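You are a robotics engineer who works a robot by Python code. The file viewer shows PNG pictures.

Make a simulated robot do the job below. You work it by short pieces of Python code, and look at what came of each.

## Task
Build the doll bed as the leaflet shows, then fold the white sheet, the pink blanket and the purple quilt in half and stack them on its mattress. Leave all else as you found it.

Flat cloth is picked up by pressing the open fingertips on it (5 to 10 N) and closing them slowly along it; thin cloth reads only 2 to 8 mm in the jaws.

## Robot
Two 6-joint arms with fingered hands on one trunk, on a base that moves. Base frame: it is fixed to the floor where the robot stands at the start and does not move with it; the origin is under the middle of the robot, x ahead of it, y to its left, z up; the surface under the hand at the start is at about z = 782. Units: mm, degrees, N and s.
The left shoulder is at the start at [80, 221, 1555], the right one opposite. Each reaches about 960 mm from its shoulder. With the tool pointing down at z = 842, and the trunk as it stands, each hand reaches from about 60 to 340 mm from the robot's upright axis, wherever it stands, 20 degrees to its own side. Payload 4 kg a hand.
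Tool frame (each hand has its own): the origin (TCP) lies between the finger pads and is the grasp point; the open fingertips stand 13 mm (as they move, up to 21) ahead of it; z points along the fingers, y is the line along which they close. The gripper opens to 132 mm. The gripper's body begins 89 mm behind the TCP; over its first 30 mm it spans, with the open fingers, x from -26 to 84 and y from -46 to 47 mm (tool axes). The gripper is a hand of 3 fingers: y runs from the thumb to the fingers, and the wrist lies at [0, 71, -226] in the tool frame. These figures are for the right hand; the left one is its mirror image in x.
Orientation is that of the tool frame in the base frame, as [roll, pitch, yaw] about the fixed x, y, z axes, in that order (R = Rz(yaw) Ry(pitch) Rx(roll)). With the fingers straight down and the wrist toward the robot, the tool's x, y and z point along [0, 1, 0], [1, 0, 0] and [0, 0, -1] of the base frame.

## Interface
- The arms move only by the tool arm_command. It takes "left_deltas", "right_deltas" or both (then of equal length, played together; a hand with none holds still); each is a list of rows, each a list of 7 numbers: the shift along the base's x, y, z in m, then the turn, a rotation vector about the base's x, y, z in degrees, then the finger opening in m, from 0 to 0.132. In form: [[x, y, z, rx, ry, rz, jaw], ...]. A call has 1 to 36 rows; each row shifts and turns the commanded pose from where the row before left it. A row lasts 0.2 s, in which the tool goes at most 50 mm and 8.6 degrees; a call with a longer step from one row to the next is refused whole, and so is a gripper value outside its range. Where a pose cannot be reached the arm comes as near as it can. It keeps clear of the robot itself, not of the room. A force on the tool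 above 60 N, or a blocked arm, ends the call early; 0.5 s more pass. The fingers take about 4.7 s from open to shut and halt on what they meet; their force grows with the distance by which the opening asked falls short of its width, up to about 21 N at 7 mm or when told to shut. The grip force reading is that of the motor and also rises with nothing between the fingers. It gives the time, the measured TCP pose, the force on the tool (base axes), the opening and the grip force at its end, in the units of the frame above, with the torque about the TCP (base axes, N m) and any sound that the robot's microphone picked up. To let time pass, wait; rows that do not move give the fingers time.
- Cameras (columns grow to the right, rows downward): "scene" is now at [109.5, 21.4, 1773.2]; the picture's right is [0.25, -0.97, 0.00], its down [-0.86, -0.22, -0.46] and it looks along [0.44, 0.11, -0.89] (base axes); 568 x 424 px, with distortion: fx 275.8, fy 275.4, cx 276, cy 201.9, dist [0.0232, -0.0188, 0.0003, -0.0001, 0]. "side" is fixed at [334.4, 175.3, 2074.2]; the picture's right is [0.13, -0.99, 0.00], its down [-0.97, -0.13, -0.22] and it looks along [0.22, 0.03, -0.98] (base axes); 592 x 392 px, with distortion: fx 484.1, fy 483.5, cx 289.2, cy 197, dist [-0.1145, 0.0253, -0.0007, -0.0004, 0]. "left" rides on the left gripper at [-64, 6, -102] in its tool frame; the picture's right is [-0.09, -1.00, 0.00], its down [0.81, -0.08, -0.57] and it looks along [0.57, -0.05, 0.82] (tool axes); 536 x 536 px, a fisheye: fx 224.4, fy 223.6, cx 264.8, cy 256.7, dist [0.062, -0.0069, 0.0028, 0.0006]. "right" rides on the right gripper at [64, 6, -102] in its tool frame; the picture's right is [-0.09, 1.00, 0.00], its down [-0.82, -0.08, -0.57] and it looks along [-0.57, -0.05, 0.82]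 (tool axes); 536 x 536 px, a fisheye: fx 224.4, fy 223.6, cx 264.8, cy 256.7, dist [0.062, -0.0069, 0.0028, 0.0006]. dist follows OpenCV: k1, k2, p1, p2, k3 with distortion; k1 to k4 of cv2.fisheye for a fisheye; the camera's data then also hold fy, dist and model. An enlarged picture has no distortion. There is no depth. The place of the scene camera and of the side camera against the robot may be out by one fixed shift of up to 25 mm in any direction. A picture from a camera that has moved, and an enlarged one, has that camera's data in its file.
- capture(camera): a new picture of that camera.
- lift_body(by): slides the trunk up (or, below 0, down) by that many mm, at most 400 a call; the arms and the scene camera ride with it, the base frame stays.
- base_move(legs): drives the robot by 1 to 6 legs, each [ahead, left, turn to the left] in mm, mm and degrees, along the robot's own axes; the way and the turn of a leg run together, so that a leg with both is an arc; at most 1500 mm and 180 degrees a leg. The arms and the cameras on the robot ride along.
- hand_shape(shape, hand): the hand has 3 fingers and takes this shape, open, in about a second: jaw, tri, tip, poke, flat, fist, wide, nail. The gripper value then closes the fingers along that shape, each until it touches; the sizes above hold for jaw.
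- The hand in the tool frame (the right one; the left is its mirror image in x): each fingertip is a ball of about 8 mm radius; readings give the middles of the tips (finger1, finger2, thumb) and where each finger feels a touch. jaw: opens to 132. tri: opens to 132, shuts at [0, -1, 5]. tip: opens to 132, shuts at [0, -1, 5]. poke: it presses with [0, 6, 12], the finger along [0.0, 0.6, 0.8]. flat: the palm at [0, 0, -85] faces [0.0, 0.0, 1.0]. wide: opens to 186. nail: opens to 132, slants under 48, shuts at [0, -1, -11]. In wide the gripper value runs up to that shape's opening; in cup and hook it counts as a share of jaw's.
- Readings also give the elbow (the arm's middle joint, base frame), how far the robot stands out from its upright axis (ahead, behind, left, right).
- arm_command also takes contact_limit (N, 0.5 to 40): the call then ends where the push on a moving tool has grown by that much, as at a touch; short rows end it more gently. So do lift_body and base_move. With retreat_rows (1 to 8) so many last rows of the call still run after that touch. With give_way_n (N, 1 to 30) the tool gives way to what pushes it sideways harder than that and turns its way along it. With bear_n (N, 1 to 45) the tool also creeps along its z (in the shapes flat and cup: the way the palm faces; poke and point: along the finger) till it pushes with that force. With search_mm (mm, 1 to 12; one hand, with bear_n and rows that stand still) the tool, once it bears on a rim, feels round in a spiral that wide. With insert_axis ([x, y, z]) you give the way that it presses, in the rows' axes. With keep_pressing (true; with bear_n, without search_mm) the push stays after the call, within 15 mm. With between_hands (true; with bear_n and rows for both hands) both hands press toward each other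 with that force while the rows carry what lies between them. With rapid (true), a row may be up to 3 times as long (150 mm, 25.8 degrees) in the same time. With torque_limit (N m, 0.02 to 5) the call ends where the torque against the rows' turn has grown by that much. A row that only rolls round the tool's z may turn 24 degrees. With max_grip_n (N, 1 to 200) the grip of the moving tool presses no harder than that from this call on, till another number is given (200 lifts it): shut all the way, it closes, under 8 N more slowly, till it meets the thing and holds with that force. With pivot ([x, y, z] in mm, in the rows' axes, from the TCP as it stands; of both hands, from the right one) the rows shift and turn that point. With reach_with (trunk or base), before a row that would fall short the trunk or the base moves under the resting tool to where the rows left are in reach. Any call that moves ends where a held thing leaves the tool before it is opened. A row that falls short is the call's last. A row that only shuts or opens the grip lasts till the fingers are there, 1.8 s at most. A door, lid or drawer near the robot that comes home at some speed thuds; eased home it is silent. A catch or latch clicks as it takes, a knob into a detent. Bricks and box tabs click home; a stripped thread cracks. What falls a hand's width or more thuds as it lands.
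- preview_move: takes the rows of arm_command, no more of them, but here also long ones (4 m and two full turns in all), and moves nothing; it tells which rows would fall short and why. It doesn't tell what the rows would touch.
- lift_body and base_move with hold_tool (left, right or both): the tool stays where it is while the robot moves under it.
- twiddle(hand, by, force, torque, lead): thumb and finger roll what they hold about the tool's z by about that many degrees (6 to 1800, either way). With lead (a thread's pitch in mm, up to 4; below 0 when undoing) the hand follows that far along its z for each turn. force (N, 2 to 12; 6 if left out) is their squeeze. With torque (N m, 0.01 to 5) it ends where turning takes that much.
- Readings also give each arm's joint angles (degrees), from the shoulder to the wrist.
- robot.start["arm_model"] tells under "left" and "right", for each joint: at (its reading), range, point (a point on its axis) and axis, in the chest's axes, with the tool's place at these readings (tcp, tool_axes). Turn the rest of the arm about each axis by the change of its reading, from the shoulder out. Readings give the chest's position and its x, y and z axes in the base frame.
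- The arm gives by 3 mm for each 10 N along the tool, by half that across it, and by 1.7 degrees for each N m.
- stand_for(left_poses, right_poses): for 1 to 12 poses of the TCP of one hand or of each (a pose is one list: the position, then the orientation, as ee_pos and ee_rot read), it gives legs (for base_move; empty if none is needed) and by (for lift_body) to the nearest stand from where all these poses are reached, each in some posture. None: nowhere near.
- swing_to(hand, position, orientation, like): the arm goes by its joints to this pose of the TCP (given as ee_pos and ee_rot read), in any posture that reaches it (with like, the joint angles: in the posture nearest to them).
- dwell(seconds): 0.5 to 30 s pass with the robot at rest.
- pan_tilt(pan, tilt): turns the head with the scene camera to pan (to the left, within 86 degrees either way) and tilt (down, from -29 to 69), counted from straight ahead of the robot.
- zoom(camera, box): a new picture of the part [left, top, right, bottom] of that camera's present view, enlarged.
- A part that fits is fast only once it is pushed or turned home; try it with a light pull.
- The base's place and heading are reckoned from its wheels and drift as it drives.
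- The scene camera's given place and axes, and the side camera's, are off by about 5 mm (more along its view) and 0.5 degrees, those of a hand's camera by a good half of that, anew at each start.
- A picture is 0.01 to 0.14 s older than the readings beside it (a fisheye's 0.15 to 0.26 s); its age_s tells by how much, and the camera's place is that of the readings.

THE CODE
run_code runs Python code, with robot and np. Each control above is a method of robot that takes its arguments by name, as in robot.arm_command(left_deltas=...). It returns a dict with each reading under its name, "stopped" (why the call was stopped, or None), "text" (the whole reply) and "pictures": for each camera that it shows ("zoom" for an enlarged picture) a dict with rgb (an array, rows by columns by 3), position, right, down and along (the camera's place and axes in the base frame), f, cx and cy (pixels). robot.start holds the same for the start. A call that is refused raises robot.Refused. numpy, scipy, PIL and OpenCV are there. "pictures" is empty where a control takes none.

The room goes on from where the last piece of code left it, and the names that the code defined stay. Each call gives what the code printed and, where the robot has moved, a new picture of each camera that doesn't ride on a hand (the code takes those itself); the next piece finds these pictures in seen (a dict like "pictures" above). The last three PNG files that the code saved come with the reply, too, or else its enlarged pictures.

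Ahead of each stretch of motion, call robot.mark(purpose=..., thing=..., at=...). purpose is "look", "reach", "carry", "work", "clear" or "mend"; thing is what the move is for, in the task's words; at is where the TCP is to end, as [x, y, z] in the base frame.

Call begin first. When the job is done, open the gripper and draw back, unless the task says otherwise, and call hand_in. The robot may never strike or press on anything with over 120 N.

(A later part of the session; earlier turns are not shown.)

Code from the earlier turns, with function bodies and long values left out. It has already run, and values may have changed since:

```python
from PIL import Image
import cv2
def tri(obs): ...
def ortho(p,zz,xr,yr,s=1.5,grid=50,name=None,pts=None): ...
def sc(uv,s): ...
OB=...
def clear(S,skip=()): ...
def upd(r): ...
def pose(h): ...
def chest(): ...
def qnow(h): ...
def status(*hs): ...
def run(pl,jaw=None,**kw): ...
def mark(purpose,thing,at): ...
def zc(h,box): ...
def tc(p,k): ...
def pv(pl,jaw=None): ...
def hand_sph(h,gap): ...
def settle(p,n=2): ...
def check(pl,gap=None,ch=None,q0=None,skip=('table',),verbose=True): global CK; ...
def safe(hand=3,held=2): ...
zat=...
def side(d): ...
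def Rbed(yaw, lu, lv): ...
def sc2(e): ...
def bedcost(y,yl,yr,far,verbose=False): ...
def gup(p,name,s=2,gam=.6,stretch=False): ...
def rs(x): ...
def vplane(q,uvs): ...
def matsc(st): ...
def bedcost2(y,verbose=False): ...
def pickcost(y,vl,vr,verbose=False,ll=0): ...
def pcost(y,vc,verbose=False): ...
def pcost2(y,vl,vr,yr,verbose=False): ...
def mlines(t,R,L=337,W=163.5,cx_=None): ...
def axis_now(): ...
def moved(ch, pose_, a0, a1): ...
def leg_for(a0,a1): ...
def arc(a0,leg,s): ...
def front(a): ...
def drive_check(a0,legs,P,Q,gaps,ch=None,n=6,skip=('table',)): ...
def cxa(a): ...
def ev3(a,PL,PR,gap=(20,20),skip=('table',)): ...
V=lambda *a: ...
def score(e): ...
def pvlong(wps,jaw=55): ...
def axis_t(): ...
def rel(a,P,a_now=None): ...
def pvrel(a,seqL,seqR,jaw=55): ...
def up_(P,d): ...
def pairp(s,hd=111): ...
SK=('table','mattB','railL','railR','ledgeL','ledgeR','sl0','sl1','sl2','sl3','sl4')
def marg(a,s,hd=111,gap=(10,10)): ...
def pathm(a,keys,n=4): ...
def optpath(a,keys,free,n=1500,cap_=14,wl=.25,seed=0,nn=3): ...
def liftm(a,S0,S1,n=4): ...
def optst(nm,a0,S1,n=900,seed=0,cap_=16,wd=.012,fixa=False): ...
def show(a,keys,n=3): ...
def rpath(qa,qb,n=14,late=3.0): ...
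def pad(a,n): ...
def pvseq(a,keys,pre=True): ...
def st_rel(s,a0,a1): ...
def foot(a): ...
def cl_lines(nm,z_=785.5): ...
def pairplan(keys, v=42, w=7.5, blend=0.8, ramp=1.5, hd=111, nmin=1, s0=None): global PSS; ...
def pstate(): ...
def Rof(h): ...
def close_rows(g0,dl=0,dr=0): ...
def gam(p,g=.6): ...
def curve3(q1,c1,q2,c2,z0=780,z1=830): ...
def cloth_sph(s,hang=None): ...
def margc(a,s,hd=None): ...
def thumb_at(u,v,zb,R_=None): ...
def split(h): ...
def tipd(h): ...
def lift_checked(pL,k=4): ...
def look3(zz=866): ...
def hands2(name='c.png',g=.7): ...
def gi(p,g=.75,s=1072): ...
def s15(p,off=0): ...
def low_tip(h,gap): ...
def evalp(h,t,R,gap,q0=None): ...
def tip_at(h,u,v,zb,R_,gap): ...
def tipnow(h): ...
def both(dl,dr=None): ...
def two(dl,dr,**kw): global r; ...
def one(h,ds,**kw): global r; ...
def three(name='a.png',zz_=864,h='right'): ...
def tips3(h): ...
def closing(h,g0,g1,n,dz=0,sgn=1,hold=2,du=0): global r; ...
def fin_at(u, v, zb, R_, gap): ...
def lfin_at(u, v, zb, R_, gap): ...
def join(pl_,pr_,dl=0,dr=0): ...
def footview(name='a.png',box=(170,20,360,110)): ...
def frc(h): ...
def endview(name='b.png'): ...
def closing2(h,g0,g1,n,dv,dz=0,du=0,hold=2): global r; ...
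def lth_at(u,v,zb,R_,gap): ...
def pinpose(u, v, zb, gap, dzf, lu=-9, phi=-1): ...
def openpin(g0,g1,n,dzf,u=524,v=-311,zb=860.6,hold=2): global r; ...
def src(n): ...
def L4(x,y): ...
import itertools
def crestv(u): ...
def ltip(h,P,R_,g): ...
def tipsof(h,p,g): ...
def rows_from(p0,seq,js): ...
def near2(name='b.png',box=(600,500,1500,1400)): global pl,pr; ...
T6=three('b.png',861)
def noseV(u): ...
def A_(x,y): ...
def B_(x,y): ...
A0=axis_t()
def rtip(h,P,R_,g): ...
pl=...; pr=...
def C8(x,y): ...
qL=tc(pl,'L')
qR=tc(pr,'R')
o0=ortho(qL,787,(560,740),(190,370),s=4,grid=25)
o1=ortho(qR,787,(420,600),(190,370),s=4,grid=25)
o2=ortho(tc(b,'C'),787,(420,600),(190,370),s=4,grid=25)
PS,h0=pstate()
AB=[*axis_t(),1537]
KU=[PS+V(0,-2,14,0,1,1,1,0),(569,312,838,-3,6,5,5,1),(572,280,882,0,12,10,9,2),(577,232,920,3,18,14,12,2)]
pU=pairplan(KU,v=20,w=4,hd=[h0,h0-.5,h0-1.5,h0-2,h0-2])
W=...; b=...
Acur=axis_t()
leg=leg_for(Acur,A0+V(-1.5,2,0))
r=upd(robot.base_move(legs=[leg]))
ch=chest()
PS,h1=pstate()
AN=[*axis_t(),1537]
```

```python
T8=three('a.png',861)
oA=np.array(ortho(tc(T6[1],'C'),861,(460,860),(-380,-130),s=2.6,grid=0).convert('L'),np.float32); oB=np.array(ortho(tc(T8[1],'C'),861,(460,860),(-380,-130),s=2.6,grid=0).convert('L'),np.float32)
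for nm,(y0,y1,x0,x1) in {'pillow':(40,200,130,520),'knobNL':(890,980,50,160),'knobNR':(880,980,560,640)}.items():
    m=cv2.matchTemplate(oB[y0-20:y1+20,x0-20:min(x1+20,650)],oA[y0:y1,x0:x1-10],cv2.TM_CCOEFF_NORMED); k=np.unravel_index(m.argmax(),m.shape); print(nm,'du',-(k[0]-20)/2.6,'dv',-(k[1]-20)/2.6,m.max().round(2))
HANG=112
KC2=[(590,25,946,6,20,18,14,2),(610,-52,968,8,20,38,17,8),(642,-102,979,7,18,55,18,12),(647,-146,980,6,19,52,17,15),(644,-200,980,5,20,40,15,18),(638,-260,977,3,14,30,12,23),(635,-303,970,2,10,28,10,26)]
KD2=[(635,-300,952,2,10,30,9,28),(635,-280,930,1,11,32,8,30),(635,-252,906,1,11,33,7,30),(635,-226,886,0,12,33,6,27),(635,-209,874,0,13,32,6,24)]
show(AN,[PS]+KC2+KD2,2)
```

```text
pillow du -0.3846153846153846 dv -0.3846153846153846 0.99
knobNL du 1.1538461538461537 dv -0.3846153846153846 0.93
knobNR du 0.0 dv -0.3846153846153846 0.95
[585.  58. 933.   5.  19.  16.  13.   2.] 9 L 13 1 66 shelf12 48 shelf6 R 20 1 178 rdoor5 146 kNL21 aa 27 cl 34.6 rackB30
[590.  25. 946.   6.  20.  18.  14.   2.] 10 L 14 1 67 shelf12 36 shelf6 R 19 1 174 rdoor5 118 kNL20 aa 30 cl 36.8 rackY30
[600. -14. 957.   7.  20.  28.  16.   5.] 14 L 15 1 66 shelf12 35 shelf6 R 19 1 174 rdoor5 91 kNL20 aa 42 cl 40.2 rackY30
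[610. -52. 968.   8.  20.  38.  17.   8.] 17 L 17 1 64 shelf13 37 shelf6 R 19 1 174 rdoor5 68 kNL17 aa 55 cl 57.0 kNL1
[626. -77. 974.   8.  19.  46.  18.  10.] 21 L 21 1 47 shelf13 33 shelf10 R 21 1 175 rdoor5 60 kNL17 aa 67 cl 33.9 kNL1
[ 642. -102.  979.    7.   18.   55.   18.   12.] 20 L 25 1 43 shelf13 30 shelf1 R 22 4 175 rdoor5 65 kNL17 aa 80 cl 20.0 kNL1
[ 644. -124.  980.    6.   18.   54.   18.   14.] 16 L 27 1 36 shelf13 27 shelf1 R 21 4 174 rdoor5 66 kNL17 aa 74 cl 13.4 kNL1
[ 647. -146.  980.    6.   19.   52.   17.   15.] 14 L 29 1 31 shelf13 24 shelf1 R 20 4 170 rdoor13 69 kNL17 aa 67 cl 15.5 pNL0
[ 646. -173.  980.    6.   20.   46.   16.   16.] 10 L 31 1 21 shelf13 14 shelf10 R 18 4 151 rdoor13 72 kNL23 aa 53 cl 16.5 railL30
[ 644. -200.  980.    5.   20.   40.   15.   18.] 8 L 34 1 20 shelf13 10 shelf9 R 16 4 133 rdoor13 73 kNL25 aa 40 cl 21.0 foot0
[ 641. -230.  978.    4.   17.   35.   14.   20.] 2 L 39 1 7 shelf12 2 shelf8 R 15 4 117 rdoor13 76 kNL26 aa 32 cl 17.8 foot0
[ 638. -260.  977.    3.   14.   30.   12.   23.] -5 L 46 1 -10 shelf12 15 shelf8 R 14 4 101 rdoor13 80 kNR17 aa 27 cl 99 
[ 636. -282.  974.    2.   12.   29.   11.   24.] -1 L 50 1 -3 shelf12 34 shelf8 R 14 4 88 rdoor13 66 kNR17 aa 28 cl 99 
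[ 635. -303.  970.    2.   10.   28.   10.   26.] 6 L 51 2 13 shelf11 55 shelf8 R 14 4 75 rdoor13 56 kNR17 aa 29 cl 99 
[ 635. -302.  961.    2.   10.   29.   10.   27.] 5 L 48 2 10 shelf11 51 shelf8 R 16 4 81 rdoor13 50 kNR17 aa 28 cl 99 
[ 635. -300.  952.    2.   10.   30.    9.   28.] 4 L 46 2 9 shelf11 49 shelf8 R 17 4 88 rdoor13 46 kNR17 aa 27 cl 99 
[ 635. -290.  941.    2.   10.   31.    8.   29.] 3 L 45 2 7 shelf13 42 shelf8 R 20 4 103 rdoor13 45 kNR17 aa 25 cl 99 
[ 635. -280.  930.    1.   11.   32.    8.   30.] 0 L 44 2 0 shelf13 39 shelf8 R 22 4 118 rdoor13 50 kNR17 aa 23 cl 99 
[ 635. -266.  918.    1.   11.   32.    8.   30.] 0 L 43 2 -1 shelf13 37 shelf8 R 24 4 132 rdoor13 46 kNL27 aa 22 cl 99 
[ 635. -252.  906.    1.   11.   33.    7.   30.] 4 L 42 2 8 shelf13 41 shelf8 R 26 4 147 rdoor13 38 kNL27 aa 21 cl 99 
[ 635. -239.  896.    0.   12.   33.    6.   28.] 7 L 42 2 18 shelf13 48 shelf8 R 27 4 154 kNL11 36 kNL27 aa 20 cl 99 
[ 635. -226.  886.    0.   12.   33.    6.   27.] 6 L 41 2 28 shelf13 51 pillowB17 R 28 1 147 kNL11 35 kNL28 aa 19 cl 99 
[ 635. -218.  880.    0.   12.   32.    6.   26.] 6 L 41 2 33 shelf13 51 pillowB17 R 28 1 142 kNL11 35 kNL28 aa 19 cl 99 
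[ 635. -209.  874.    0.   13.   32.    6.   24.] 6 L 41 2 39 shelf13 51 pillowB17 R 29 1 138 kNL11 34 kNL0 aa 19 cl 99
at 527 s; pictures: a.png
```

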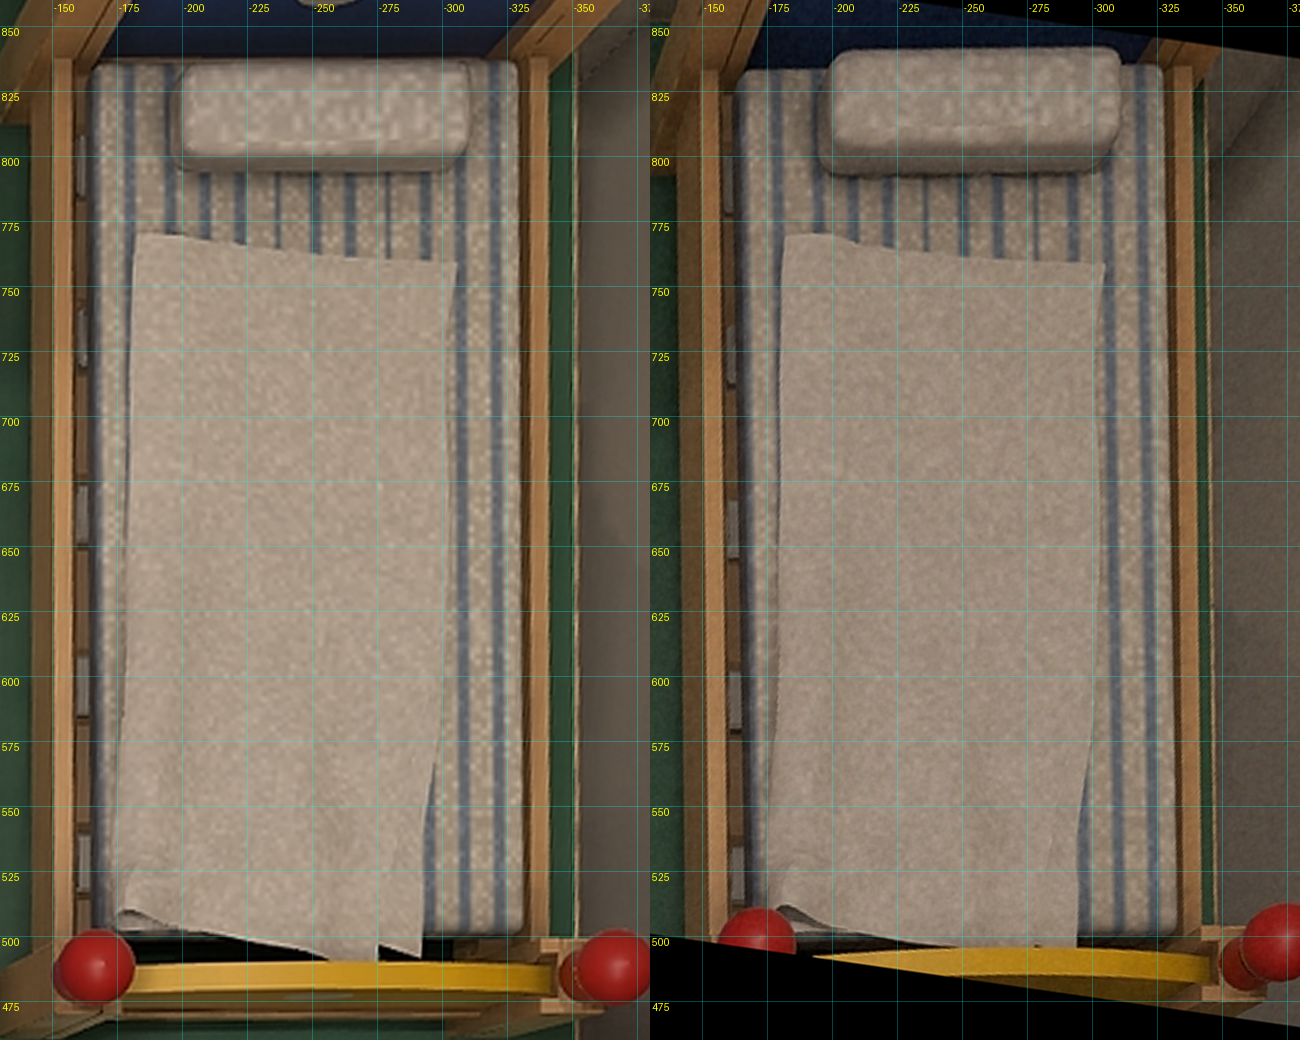

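```python
from scipy.optimize import minimize
def mvec(a,s,hd):
    e=ev3(a,*pairp(s,hd),(10,10),SK)
    if e is None: return None
    return np.array([e[0][0],e[1][0],e[0][2]/2.2,e[1][2]/2.2,e[0][4]/1.6,e[1][4]/1.3,e[2]/2.2])
def dp_path(a,stations,hd,grid,start,cap_=14,wl=.02,pref=None):
    # stations: (cu,cv,z,phi); grid of leans; best chain by margin and smoothness
    G=np.array(list(itertools.product(*grid)),float); M=[]
    for st in stations:
        m=[]
        for g in G:
            v_=mvec(a,V(*st,*g),hd); m.append(-60 if v_ is None else v_.min())
        M.append(np.array(m))
    return G,M
import time; t0=time.time()
ST2=[(642,-102,979,6),(646,-146,980,5),(643,-195,979,4),(638,-245,975,3),(635,-288,968,2),(635,-284,950,2),(635,-266,926,1),(635,-240,902,1),(635,-205,872,0)]
out={}
for zc_ in (1537,1500):
    for st in ST2:
        rows=[]
        for lvL in (10,20,30,40,50,60,68):
            best=(-99,)
            for luL in (4,12,20,27):
                v_=mvec([*AN[:3],zc_],V(*st,luL,lvL,12,25),h1)
                if v_ is not None: best=max(best,(round(min(v_[[0,2,4,6]])),luL))
            rows.append(best)
        print(zc_,st,rows)
print(time.time()-t0)
```

```text
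1537 (642, -102, 979, 6) [(-2, 27), (0, 27), (2, 27), (8, 27), (16, 20), (25, 20), (30, 12)]
1537 (646, -146, 980, 5) [(1, 27), (0, 27), (2, 27), (8, 27), (15, 27), (23, 20), (30, 20)]
1537 (643, -195, 979, 4) [(7, 20), (3, 20), (2, 27), (8, 27), (15, 27), (25, 20), (30, 12)]
1537 (638, -245, 975, 3) [(13, 12), (5, 20), (5, 20), (8, 27), (15, 27), (25, 20), (27, 12)]
1537 (635, -288, 968, 2) [(20, 4), (11, 12), (7, 20), (10, 20), (15, 27), (23, 20), (4, 27)]
1537 (635, -284, 950, 2) [(15, 12), (10, 12), (7, 20), (11, 20), (18, 20), (20, 20), (-99,)]
1537 (635, -266, 926, 1) [(12, 12), (5, 20), (7, 20), (11, 20), (23, 12), (-99,), (-99,)]
1537 (635, -240, 902, 1) [(8, 20), (5, 20), (7, 20), (16, 12), (23, 12), (-99,), (-99,)]
1537 (635, -205, 872, 0) [(8, 20), (5, 20), (14, 12), (18, 12), (16, 20), (-99,), (-99,)]
1500 (642, -102, 979, 6) [(-2, 27), (0, 27), (2, 27), (8, 27), (16, 20), (24, 20), (29, 12)]
1500 (646, -146, 980, 5) [(1, 27), (0, 27), (2, 27), (8, 27), (15, 27), (23, 20), (29, 20)]
1500 (643, -195, 979, 4) [(7, 20), (3, 20), (2, 27), (8, 27), (15, 27), (25, 20), (30, 12)]
1500 (638, -245, 975, 3) [(13, 12), (5, 20), (5, 20), (10, 20), (15, 27), (25, 20), (32, 12)]
1500 (635, -288, 968, 2) [(18, 4), (11, 12), (7, 20), (11, 20), (15, 27), (25, 20), (27, 12)]
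1500 (635, -284, 950, 2) [(15, 12), (9, 12), (7, 20), (11, 20), (18, 20), (30, 12), (24, 12)]
1500 (635, -266, 926, 1) [(12, 12), (5, 20), (7, 20), (11, 20), (22, 12), (31, 12), (16, 20)]
1500 (635, -240, 902, 1) [(8, 20), (5, 20), (7, 20), (16, 12), (27, 4), (27, 12), (-99,)]
1500 (635, -205, 872, 0) [(8, 20), (5, 20), (14, 12), (25, 4), (26, 4), (22, 20), (-99,)]
0.9735252857208252
at 527 s; pictures: none, as the robot has not moved
```

```python
print(SK,OB['mattB'])
KC2=[(590,25,946,6,20,20,14,2),(610,-52,968,8,20,40,17,8),(642,-102,979,6,19,57,17,14),(646,-146,980,5,19,59,16,18),(643,-195,979,4,19,59,14,23),(638,-245,976,3,18,58,12,28),(635,-286,971,2,18,56,10,33)]
KD2=[(635,-283,952,2,17,54,9,34),(635,-266,928,1,14,50,8,35),(635,-241,904,1,12,46,7,35),(635,-220,888,0,11,42,6,32),(635,-205,879,0,11,39,5,29)]
show(AN,[PS]+KC2+KD2,1)
def lowz(s,hd,g=(6,6)):
    o=[]
    for h,(t,R_),gg in zip(('left','right'),pairp(s,hd),g):
        H=hand_sph(h,gg); P=H[:,:3]@R_.T+t; k=(P[:,2]-H[:,3]).argmin(); o.append((round(P[k,2]-H[k,3],1),P[k,:2].round().tolist()))
    return o
for k in KD2[-3:]: print(lowz(V(*k),h1),lowz(V(*k),h1,(30,30)))
pC=pairplan(KC2,v=34,w=6,hd=h1,blend=.6); check(pC,6,skip=SK); print(safe(10)); print(min(clear(cloth_sph(s),('mattB','pillowB','table')) for s in PSS))
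print(pv(pC)); pAll=pairplan(KC2+KD2,v=40,w=7,hd=h1,blend=.6); print(len(pAll['left']),pv(pAll))
```

```text
('table', 'mattB', 'railL', 'railR', 'ledgeL', 'ledgeR', 'sl0', 'sl1', 'sl2', 'sl3', 'sl4') [[ 500.  -330.   839. ]
 [ 838.  -168.   858.5]]
[590.  25. 946.   6.  20.  20.  14.   2.] 11 L 13 1 68 shelf12 38 shelf6 R 19 1 174 rdoor5 118 kNL20 aa 32 cl 36.8 rackY30
[610. -52. 968.   8.  20.  40.  17.   8.] 17 L 17 1 64 shelf13 40 shelf6 R 19 1 174 rdoor5 68 kNL17 aa 58 cl 57.0 kNL1
[ 642. -102.  979.    6.   19.   57.   17.   14.] 22 L 26 1 49 shelf13 34 shelf1 R 22 4 175 rdoor5 66 kNL17 aa 77 cl 21.3 kNL1
[ 646. -146.  980.    5.   19.   59.   16.   18.] 20 L 30 1 49 shelf13 34 shelf1 R 20 4 174 rdoor5 68 kNL17 aa 72 cl 14.3 pNL0
[ 643. -195.  979.    4.   19.   59.   14.   23.] 18 L 35 1 50 shelf13 39 shelf10 R 18 4 161 rdoor13 70 kNL25 aa 61 cl 19.8 foot0
[ 638. -245.  976.    3.   18.   58.   12.   28.] 17 L 35 3 47 shelf13 48 shelf9 R 17 4 135 rdoor13 72 kNL26 aa 50 cl 99 
[ 635. -286.  971.    2.   18.   56.   10.   33.] 12 L 32 3 44 shelf13 58 shelf8 R 18 4 119 rdoor13 63 kNR17 aa 36 cl 99 
[ 635. -283.  952.    2.   17.   54.    9.   34.] 10 L 33 3 51 shelf13 66 shelf8 R 21 4 127 rdoor13 54 kNR17 aa 31 cl 99 
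[ 635. -266.  928.    1.   14.   50.    8.   35.] 9 L 34 2 52 shelf13 61 pillowB17 R 25 4 151 rdoor13 46 kNL27 aa 28 cl 99 
[ 635. -241.  904.    1.   12.   46.    7.   35.] 8 L 33 2 56 shelf11 52 pillowB17 R 27 1 147 shelf12 35 kNL27 aa 25 cl 99 
[ 635. -220.  888.    0.   11.   42.    6.   32.] 8 L 33 2 53 shelf11 51 pillowB17 R 28 1 138 shelf12 35 kNL28 aa 25 cl 99 
[ 635. -205.  879.    0.   11.   39.    5.   29.] 8 L 37 2 53 shelf11 51 pillowB17 R 29 1 134 shelf12 36 kNL28 aa 23 cl 99 
[(np.float64(888.7), [707.0, -231.0]), (np.float64(892.5), [550.0, -231.0])] [(np.float64(880.1), [707.0, -223.0]), (np.float64(885.7), [550.0, -222.0])]
[(np.float64(873.5), [707.0, -211.0]), (np.float64(877.1), [550.0, -209.0])] [(np.float64(865.5), [707.0, -202.0]), (np.float64(870.8), [550.0, -199.0])]
[(np.float64(865.0), [707.0, -196.0]), (np.float64(868.7), [550.0, -194.0])] [(np.float64(857.4), [707.0, -186.0]), (np.float64(862.9), [550.0, -183.0])]
left 16 rows; joint margin (12, 0, 1) arm (43.9, 'shelf13', 15) hand (33.9, 'shelf1', 8) held (999,) dq 11 q end [-22.  22.  46. 132. -42.  34.]
right 16 rows; joint margin (17, 12, 4) arm (118.9, 'rdoor13', 15) hand (61.7, 'kNL17', 7) held (999,) dq 5 q end [ -9.   1. 102.   9. -97.  71.]
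  arm to arm (25, 0, 43, 20)
True
(11.6, 'foot0')
True
17 True
at 527 s; pictures: scene, side
```

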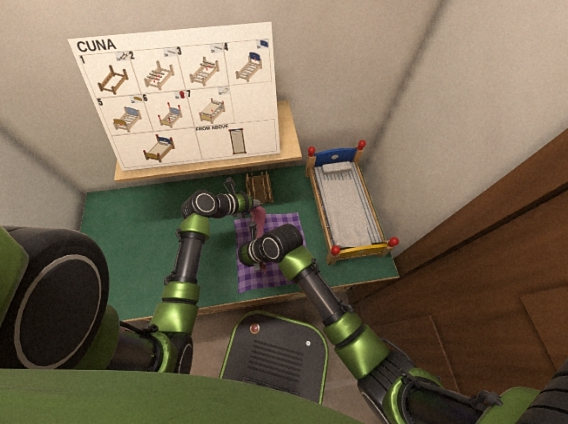

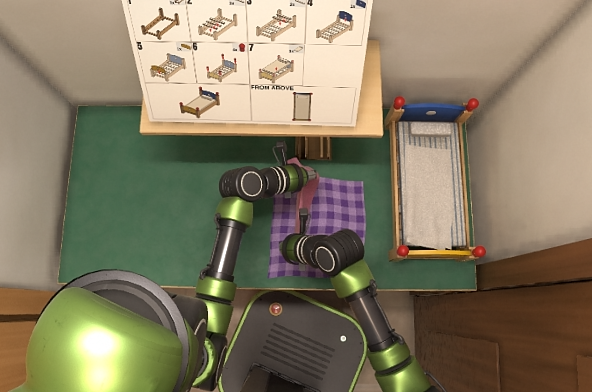

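```python
KC2=[(590,25,950,6,20,20,14,2),(610,-52,974,8,20,41,17,8),(643,-102,987,6,19,58,17,14),(647,-146,989,5,19,60,16,18),(644,-195,989,4,19,60,14,23),(639,-245,986,3,18,59,12,28),(636,-286,980,2,18,57,10,33)]
pC=pairplan(KC2,v=32,w=6,hd=h1,blend=.6); check(pC,6,skip=SK); print(safe(15)); print(min(clear(cloth_sph(s),('mattB','pillowB','table')) for s in PSS))
if safe(15) and pv(pC):
    mark('carry','pink blanket',pC['right'][-1][0]); r=run(settle(pC,3)); status('left','right'); print(tipd('left'),tipd('right'))
    near2(); T9=three('c.png',861)
```

```text
left 17 rows; joint margin (12, 0, 1) arm (39.1, 'shelf13', 16) hand (27.3, 'shelf1', 10) held (999,) dq 10 q end [-22.  21.  48. 132. -42.  35.]
right 17 rows; joint margin (15, 14, 4) arm (119.1, 'rdoor13', 16) hand (67.2, 'kNL17', 7) held (999,) dq 5 q end [ -9.   1. 103.   9. -99.  71.]
  arm to arm (25, 0, 43, 20)
True
(12.6, 'foot0')
["left joints allow a turn about the tool's z of: [290.0, -30.0]", "right joints allow a turn about the tool's z of: [90.0, -30.0]", 'stops so far: 1']
t 531.4 stopped None
left [ 717.  -277.6  983.8] yaw 92.2 zax [ 0.337 -0.786 -0.518] F [-1.2  0.9 -0.9] gap 5.3 grip 21.1 q [-22.  20.  50. 132. -41.  35.]
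right [ 550.  -285.1  987. ] yaw -88.2 zax [ 0.193 -0.529 -0.827] F [ 1.3 -0.4  0.4] gap 7.8 grip 20.4 q [-10.   0. 104.   9. -99.  71.]
([[-12.1, 5.7, 3.1], [12.5, 7.2, 4.1], [0.1, -5.0, 0.9]], array([16.4, 17.7])) ([[11.6, 6.6, 3.3], [-12.3, 6.2, 3.3], [0.8, -4.8, -0.5]], array([16.2, 17.5]))
at 532 s; pictures: scene, side, a.png, b.png, c.png
```

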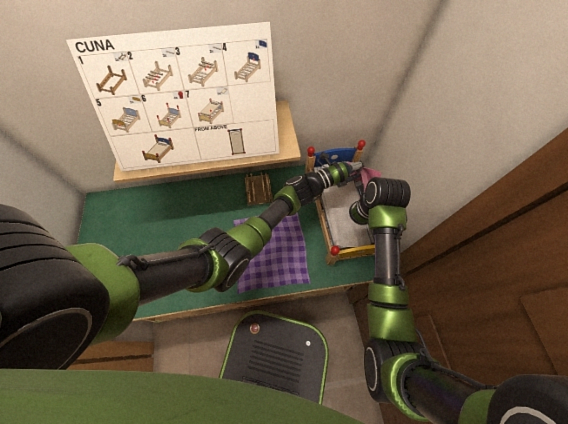

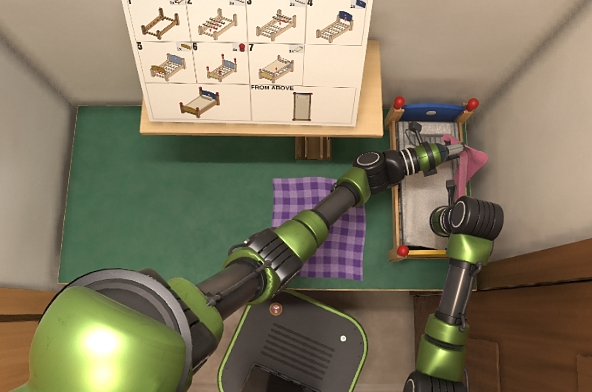

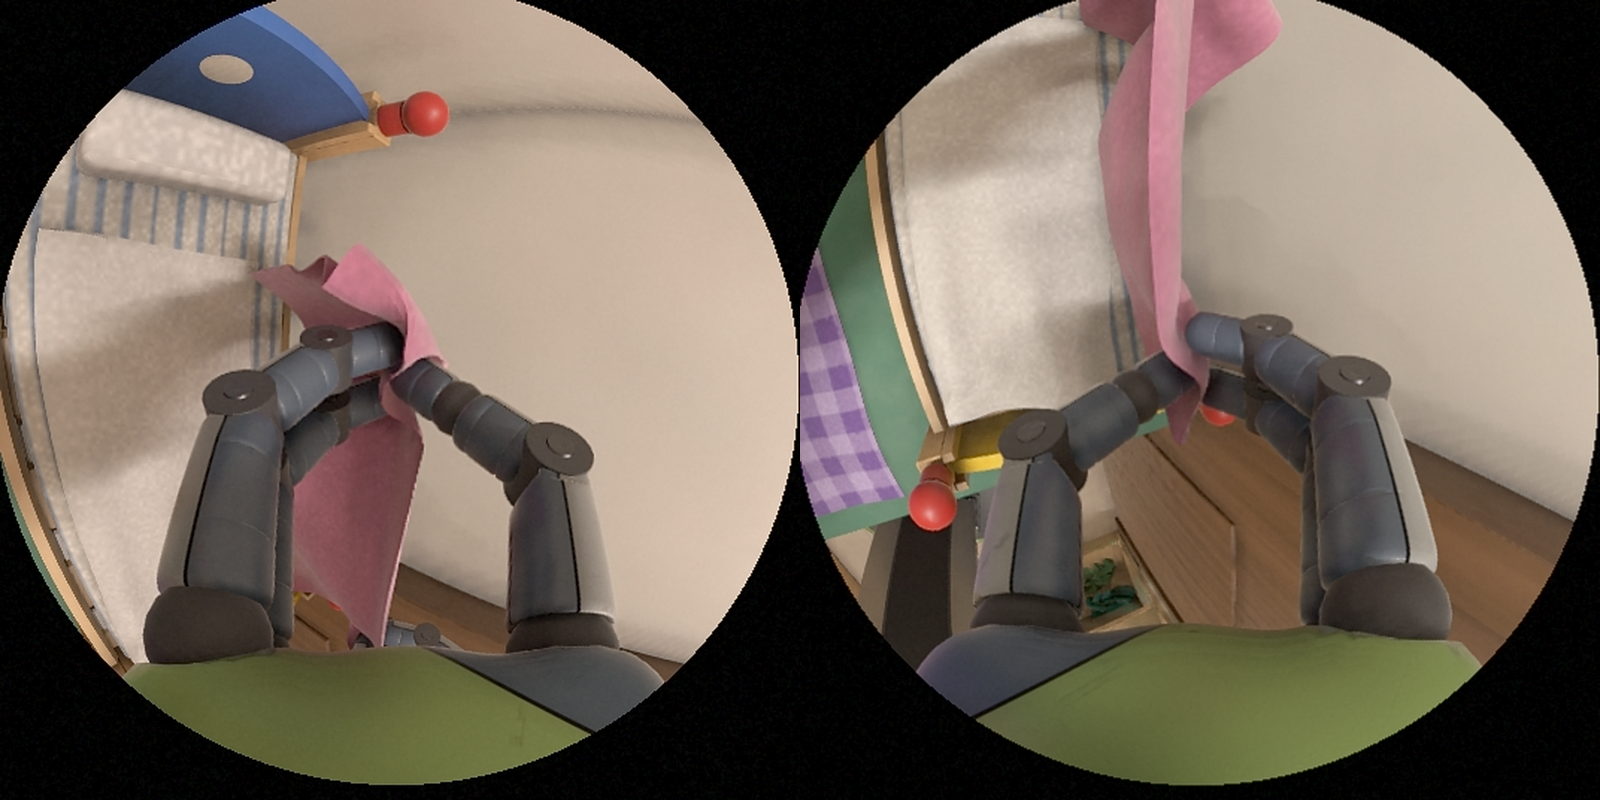

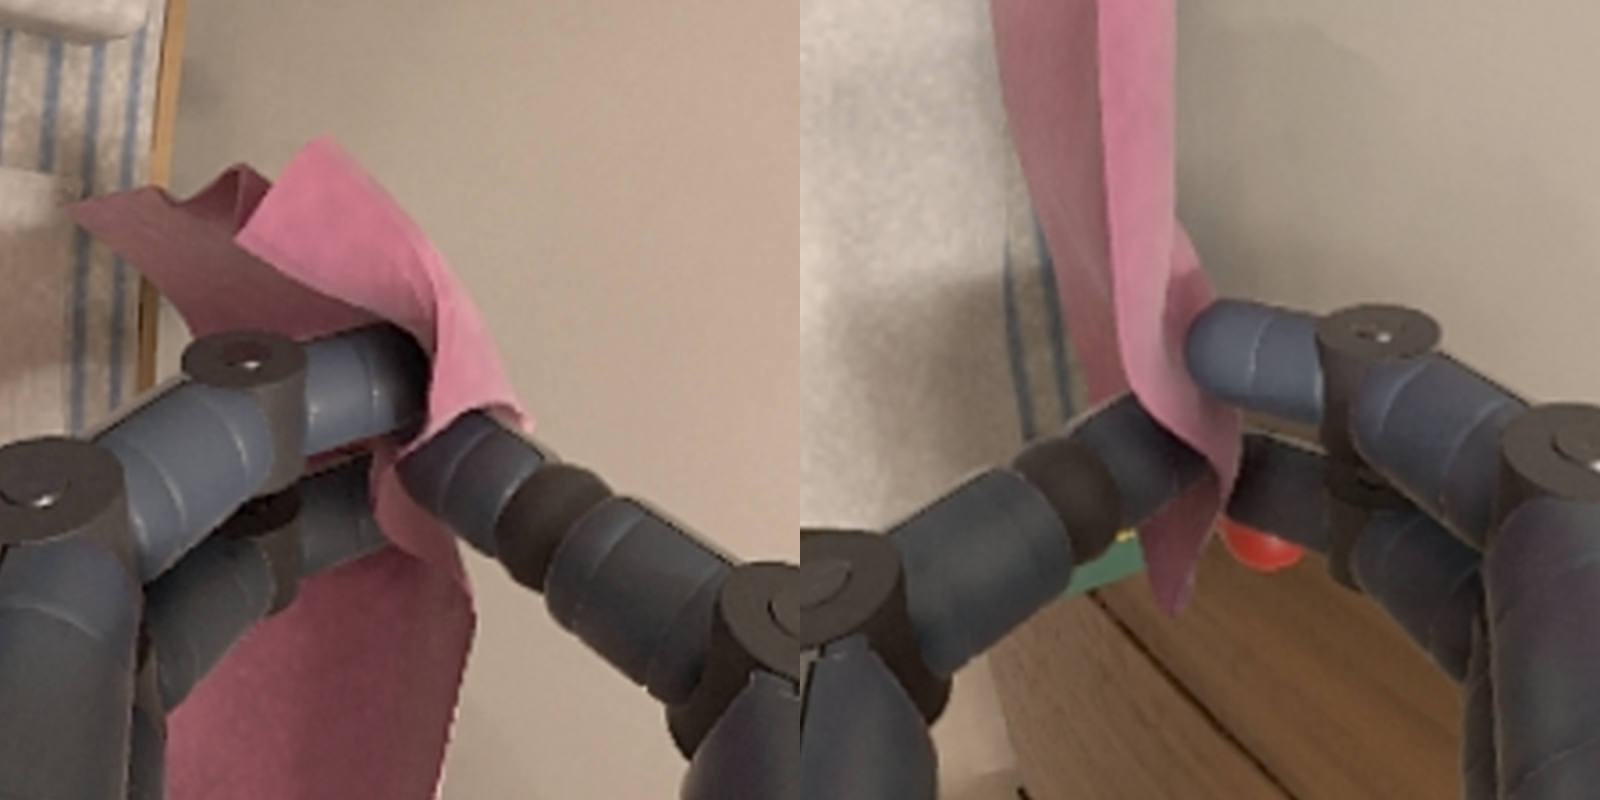

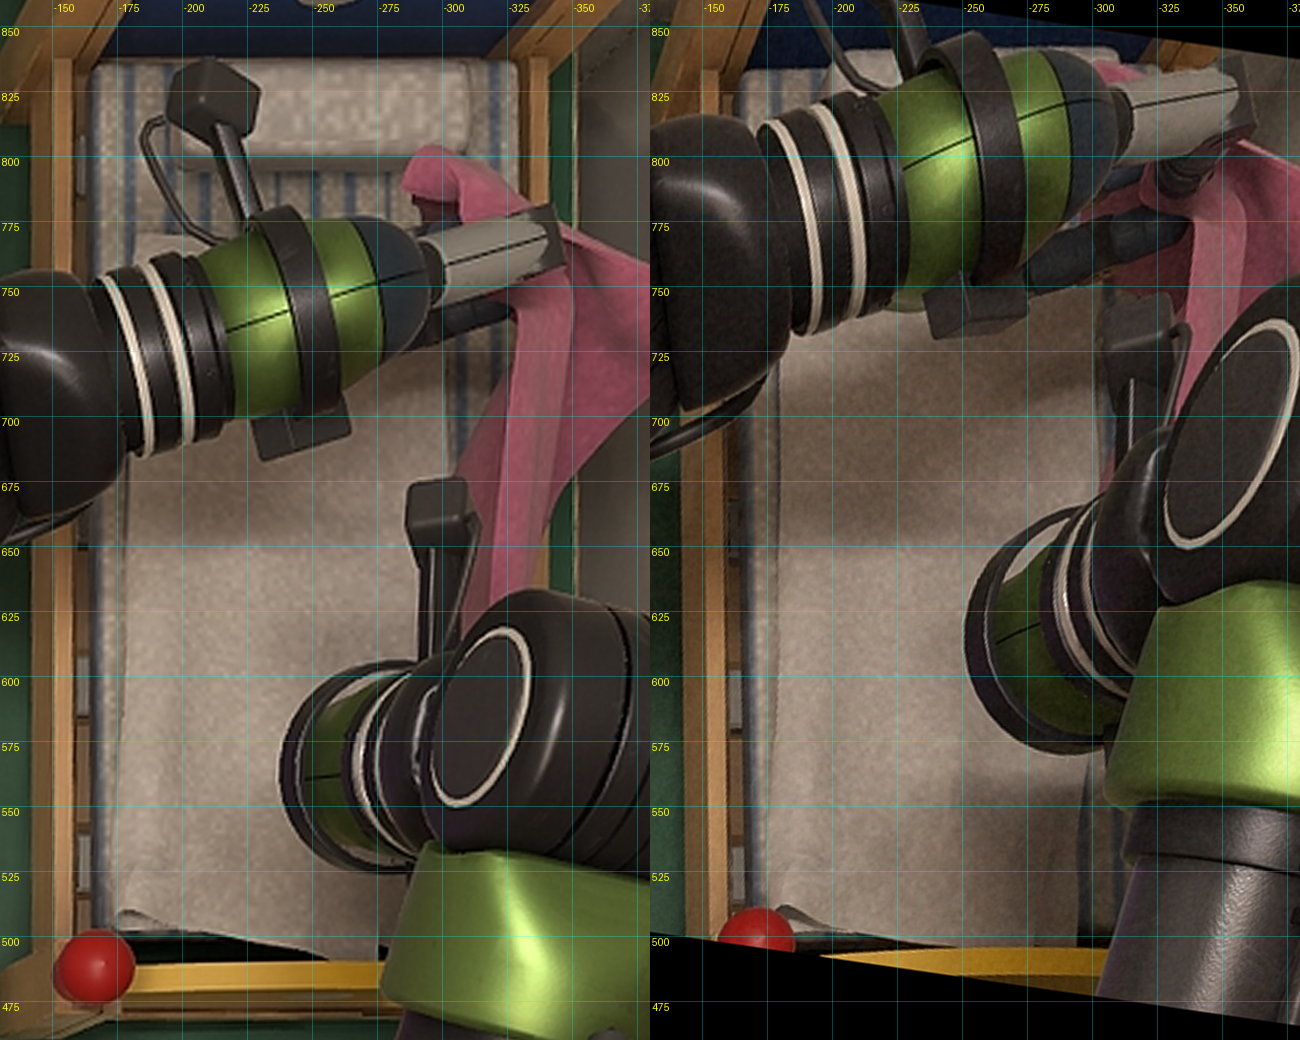

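```python
a=zat('side',V(730,-320,930),42); b=zat('scene',V(730,-320,930),32); c=zc('left',[150,130,320,300]); d_=zc('right',[150,0,350,200])
W=Image.new('RGB',(1800,1500)); W.paste(gi(a,.8,900),(0,0)); W.paste(gi(b,.8,900),(900,0)); W.paste(gi(c,.7,820),(0,680)); W.paste(gi(d_,.7,820),(900,680)); W.save('a.png'); HZ=(a,b,c,d_)
```

```text
at 532 s; pictures: a.png
```

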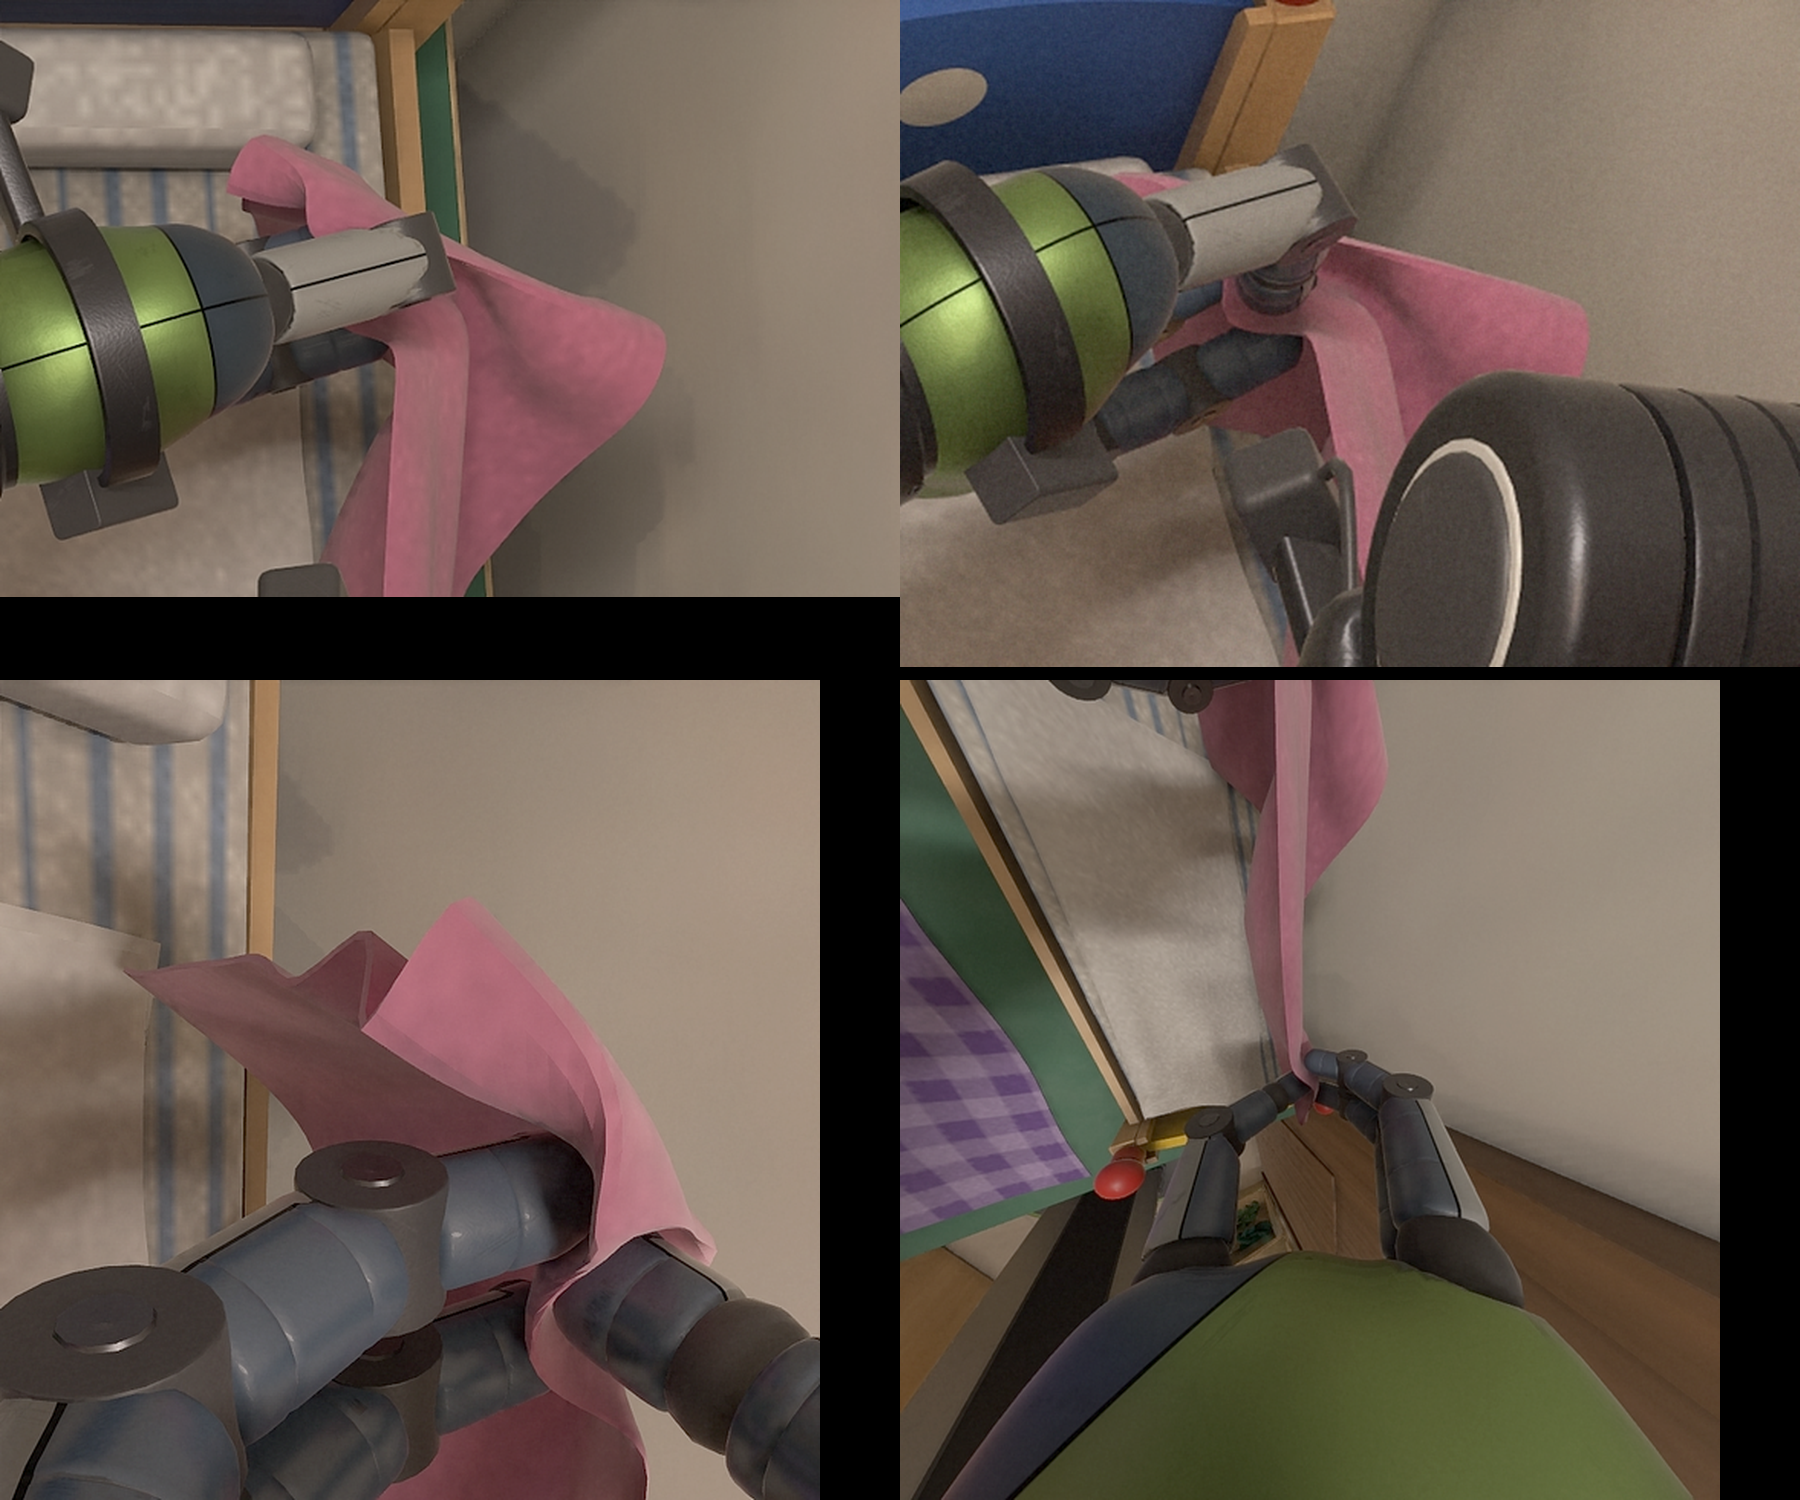

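```python
qa,qb,qc,qd=tc(a,'S'),tc(b,'C'),tc(c,'L'),tc(d_,'R'); sa=900/a['rgb'].shape[1]; sb=900/b['rgb'].shape[1]; s_c=820/c['rgb'].shape[1]
print('corner',tri([(qa,sc((243,202),sa)),(qc,sc((125,292),s_c))]))
print('fold tip',tri([(qa,sc((228,190),sa)),(qc,sc((362,348),s_c))]),tri([(qa,sc((262,135),sa)),(qc,sc((465,219),s_c))]))
print('cone',tri([(qa,sc((665,340),sa)),(qb,sc((688,330),sb)),(qd,sc((487,90),s_c))]))
print(tips3('left'),tips3('right'))
for cv_,z_ in ((-286,980),(-300,975),(-300,955),(-280,935),(-255,910),(-230,890),(-205,876)):
    for cu in (635,625):
        print(cv_,z_,cu,[[ (lambda v_: -99 if v_ is None else round(min(v_[[0,2,4,6]])))(mvec(AN,V(cu,cv_,z_,0,luL,lvL,8,28),h1)) for luL in (0,8,16)] for lvL in (0,10,20,35,50)])
```

```text
corner (array([ 755.79060968, -262.43437882,  918.01569665]), [9.4, 9.4])
fold tip (array([ 747.107437  , -248.20443446,  968.27871789]), [1.5, 1.5]) (array([ 761.326883  , -256.94362813,  973.05338842]), [0.8, 0.8])
cone (array([ 708.06078121, -360.63401379,  967.30760131]), [1.4, 3.2, 1.8])
[[729.4, -273.4, 971.4], [706.5, -280.6, 965.6], [717.4, -281.1, 979.5]] [[562.2, -290.9, 981.6], [538.7, -293.6, 977.8], [550.5, -280.7, 976.9]]
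-286 980 635 [[20, 22, 12], [22, 17, 10], [4, 8, 5], [-16, -9, 2], [-9, -4, 3]]
-286 980 625 [[28, 22, 12], [22, 17, 10], [5, 10, 5], [-12, -7, 5], [-6, -4, 6]]
-300 975 635 [[-99, 22, 12], [25, 17, 10], [7, 11, 5], [-16, -3, 7], [-9, -1, 5]]
-300 975 625 [[-99, 22, 12], [25, 17, 10], [8, 13, 5], [-12, -1, 7], [-5, -1, 8]]
-300 955 635 [[-99, -99, 11], [-99, 17, 10], [4, 8, 5], [-17, -3, 7], [-99, 7, 13]]
-300 955 625 [[-99, 22, 12], [23, 17, 10], [4, 10, 5], [-13, 1, 7], [-99, 8, 15]]
-280 935 635 [[-99, 19, 11], [11, 14, 10], [-7, 1, 5], [-14, -5, 5], [-99, 13, 15]]
-280 935 625 [[-99, 22, 11], [11, 15, 10], [-6, 5, 5], [-10, -4, 7], [-99, 16, 15]]
-255 910 635 [[-99, 18, 11], [-2, 4, 10], [-17, -3, 5], [-5, 3, 7], [-99, -99, 15]]
-255 910 625 [[-99, 20, 11], [-2, 7, 10], [-13, 2, 5], [-2, 4, 7], [-99, 17, 15]]
-230 890 635 [[-99, 8, 10], [-13, -2, 9], [-13, -4, 5], [2, 12, 7], [-99, -99, 15]]
-230 890 625 [[-99, 10, 11], [-10, 2, 10], [-10, -2, 5], [5, 12, 7], [-99, -99, 15]]
-205 876 635 [[-99, 0, 10], [-16, -1, 8], [-7, -1, 5], [6, 15, 7], [-99, -99, 14]]
-205 876 625 [[-6, 4, 10], [-12, 1, 10], [-5, 0, 5], [11, 15, 7], [-99, -99, 15]]
at 532 s; pictures: none, as the robot has not moved
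```

```python
PS,h1=pstate(); print(PS.round(1),h1)
for lvL in (50,42,35,28,20,12):
    res=[]
    for cu,cv_,luL,luR,lvR in itertools.product((630,636),(-295,-305),(10,14,18,22),(10,14,18),(20,28,36)):
        v_=mvec(AN,V(cu,cv_,978,1,luL,lvL,luR,lvR),h1)
        if v_ is not None: res.append((round(v_.min(),1),cu,cv_,luL,luR,lvR,v_.round().tolist()))
    res.sort(key=lambda x:-x[0]); print(lvL,res[0],res[3][:6])
for cv_,z_ in ((-303,955),(-282,932),(-255,908),(-230,888),(-205,873)):
    res=[]
    for luL,lvL,luR,lvR in itertools.product((8,12,16,20),(2,8,14),(8,12,16),(12,20,28)):
        v_=mvec(AN,V(635,cv_,z_,0,luL,lvL,luR,lvR),h1)
        if v_ is not None: res.append((round(v_.min()-.2*luL+.15*lvL,1),luL,lvL,luR,lvR,v_.round().tolist()))
    res.sort(key=lambda x:-x[0]); print(cv_,z_,res[0],res[1][:5],res[2][:5])
```

```text
[ 635.6 -286.6  980.     1.8   18.2   57.    10.1   32.9] 84.1611441753261
50 (np.float64(16.8), 630, -305, 22, 18, 28, [37.0, 20.0, 17.0, 34.0, 39.0, 45.0, 19.0]) (np.float64(15.9), 630, -295, 22, 18, 28)
42 (np.float64(15.0), 630, -305, 22, 18, 20, [47.0, 15.0, 15.0, 20.0, 38.0, 43.0, 19.0]) (np.float64(13.6), 630, -295, 22, 18, 28)
35 (np.float64(15.0), 630, -295, 22, 18, 20, [46.0, 16.0, 18.0, 24.0, 36.0, 45.0, 15.0]) (np.float64(15.0), 636, -305, 22, 18, 20)
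28 (np.float64(15.0), 630, -305, 18, 18, 20, [51.0, 15.0, 16.0, 20.0, 44.0, 43.0, 15.0]) (np.float64(13.6), 636, -305, 18, 18, 36)
20 (np.float64(19.1), 630, -305, 14, 18, 36, [54.0, 22.0, 20.0, 48.0, 54.0, 45.0, 19.0]) (np.float64(16.8), 630, -295, 14, 18, 28)
12 (np.float64(23.0), 636, -305, 10, 18, 36, [45.0, 23.0, 27.0, 48.0, 51.0, 48.0, 26.0]) (np.float64(22.0), 630, -305, 14, 18, 36)
-303 955 (np.float64(21.6), 8, 8, 16, 28, [31.0, 22.0, 28.0, 37.0, 48.0, 35.0, 25.0]) (np.float64(19.9), 12, 2, 16, 28) (np.float64(19.7), 12, 8, 16, 28)
-282 932 (np.float64(21.9), 12, 2, 16, 28, [29.0, 24.0, 30.0, 46.0, 44.0, 37.0, 24.0]) (np.float64(19.7), 8, 2, 12, 28) (np.float64(19.7), 8, 2, 16, 20)
-255 908 (np.float64(17.6), 16, 2, 16, 28, [37.0, 23.0, 22.0, 58.0, 36.0, 25.0, 20.0]) (np.float64(15.6), 12, 2, 8, 28) (np.float64(15.6), 12, 2, 12, 28)
-230 888 (np.float64(12.7), 20, 2, 16, 28, [42.0, 22.0, 20.0, 65.0, 32.0, 17.0, 16.0]) (np.float64(12.6), 16, 2, 12, 28) (np.float64(12.6), 16, 2, 16, 20)
-205 873 (np.float64(9.6), 20, 14, 16, 28, [47.0, 22.0, 15.0, 58.0, 32.0, 12.0, 12.0]) (np.float64(9.5), 20, 2, 16, 20) (np.float64(9.0), 20, 2, 12, 28)
at 532 s; pictures: none, as the robot has not moved
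```

```python
KTr=[(632,-297,979,1,22,46,17,29),(631,-303,978,1,21,33,18,26),(632,-305,977,1,16,22,18,29),(635,-305,974,1,10,12,16,29)]
show(AN,[PS]+KTr,2)
pTr=pairplan(KTr,v=20,w=6,hd=h1,blend=.6); check(pTr,6,skip=SK); print(safe(15),min(clear(cloth_sph(s),('mattB','pillowB','table')) for s in PSS))
if safe(15) and pv(pTr):
    mark('carry','pink blanket',pTr['right'][-1][0]); r=run(settle(pTr,3)); status('left','right'); print(tipd('left'),tipd('right'))
    near2()
    a=zat('side',V(690,-300,930),60); b=zat('scene',V(690,-300,930),45)
    W=Image.new('RGB',(1800,680)); W.paste(gi(a,.8,900),(0,0)); W.paste(gi(b,.8,900),(900,0)); W.save('c.png')
```

```text
[ 634. -292.  980.    1.   20.   51.   14.   31.] 12 L 40 3 29 shelf13 49 shelf8 R 18 4 102 rdoor13 66 kNR17 aa 35 cl 10.4 foot0
[ 632. -297.  979.    1.   22.   46.   17.   29.] 11 L 46 1 28 shelf13 53 shelf8 R 20 4 87 rdoor13 62 kNR17 aa 34 cl 8.5 foot0
[ 632. -300.  978.    1.   22.   40.   18.   28.] 10 L 47 1 32 shelf13 55 shelf8 R 19 4 78 rdoor13 60 kNR17 aa 30 cl 8.0 foot0
[ 631. -303.  978.    1.   21.   33.   18.   26.] 9 L 48 1 38 shelf12 64 shelf8 R 19 4 68 rdoor13 58 kNR17 aa 27 cl 99 
[ 632. -304.  978.    1.   18.   28.   18.   28.] 9 L 51 1 36 shelf12 71 shelf8 R 20 4 73 rdoor13 58 kNR17 aa 28 cl 99 
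[ 632. -305.  977.    1.   16.   22.   18.   29.] 11 L 54 1 43 shelf12 82 shelf8 R 20 4 78 rdoor13 58 kNR17 aa 33 cl 99 
[ 634. -305.  976.    1.   13.   17.   17.   29.] 13 L 50 2 48 shelf11 86 rwall27 R 20 4 79 rdoor13 58 kNR17 aa 40 cl 99 
[ 635. -305.  974.    1.   10.   12.   16.   29.] 16 L 44 2 57 shelf11 81 rwall27 R 19 4 80 rdoor13 58 kNR17 aa 47 cl 99 
left 10 rows; joint margin (35, 0, 3) arm (27.0, 'shelf13', 2) hand (49.3, 'shelf8', 1) held (999,) dq 20 q end [-28.  37.  47.  36. -41. 120.]
right 10 rows; joint margin (17, 0, 4) arm (70.9, 'rdoor13', 4) hand (57.7, 'kNR17', 7) held (999,) dq 3 q end [ -4.  -1. 105.  15. -96.  64.]
  arm to arm (27, 4, 43, 20)
True (7.7, 'foot0')
["left joints allow a turn about the tool's z of: [40.0, -30.0]", "right joints allow a turn about the tool's z of: [100.0, -40.0]", 'stops so far: 1']
t 534.3 stopped None
left [ 718.  -301.3  982.3] yaw 90.8 zax [ 0.173 -0.196 -0.965] F [-0.6  0.1  0.1] gap 5.3 grip 21.1 q [-28.  36.  49.  35. -42. 121.]
right [ 549.  -303.2  980.4] yaw -88.6 zax [ 0.289 -0.458 -0.841] F [ 0.9 -0.   0.9] gap 7.8 grip 21.0 q [ -3.  -2. 106.  16. -96.  63.]
([[-12.1, 5.7, 3.1], [11.4, 5.3, 4.0], [0.1, -5.0, 0.9]], array([16.4, 15.6])) ([[11.6, 6.6, 3.3], [-12.3, 6.2, 3.3], [0.8, -4.8, -0.5]], array([16.2, 17.5]))
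at 534 s; pictures: scene, side, a.png, b.png, c.png
```

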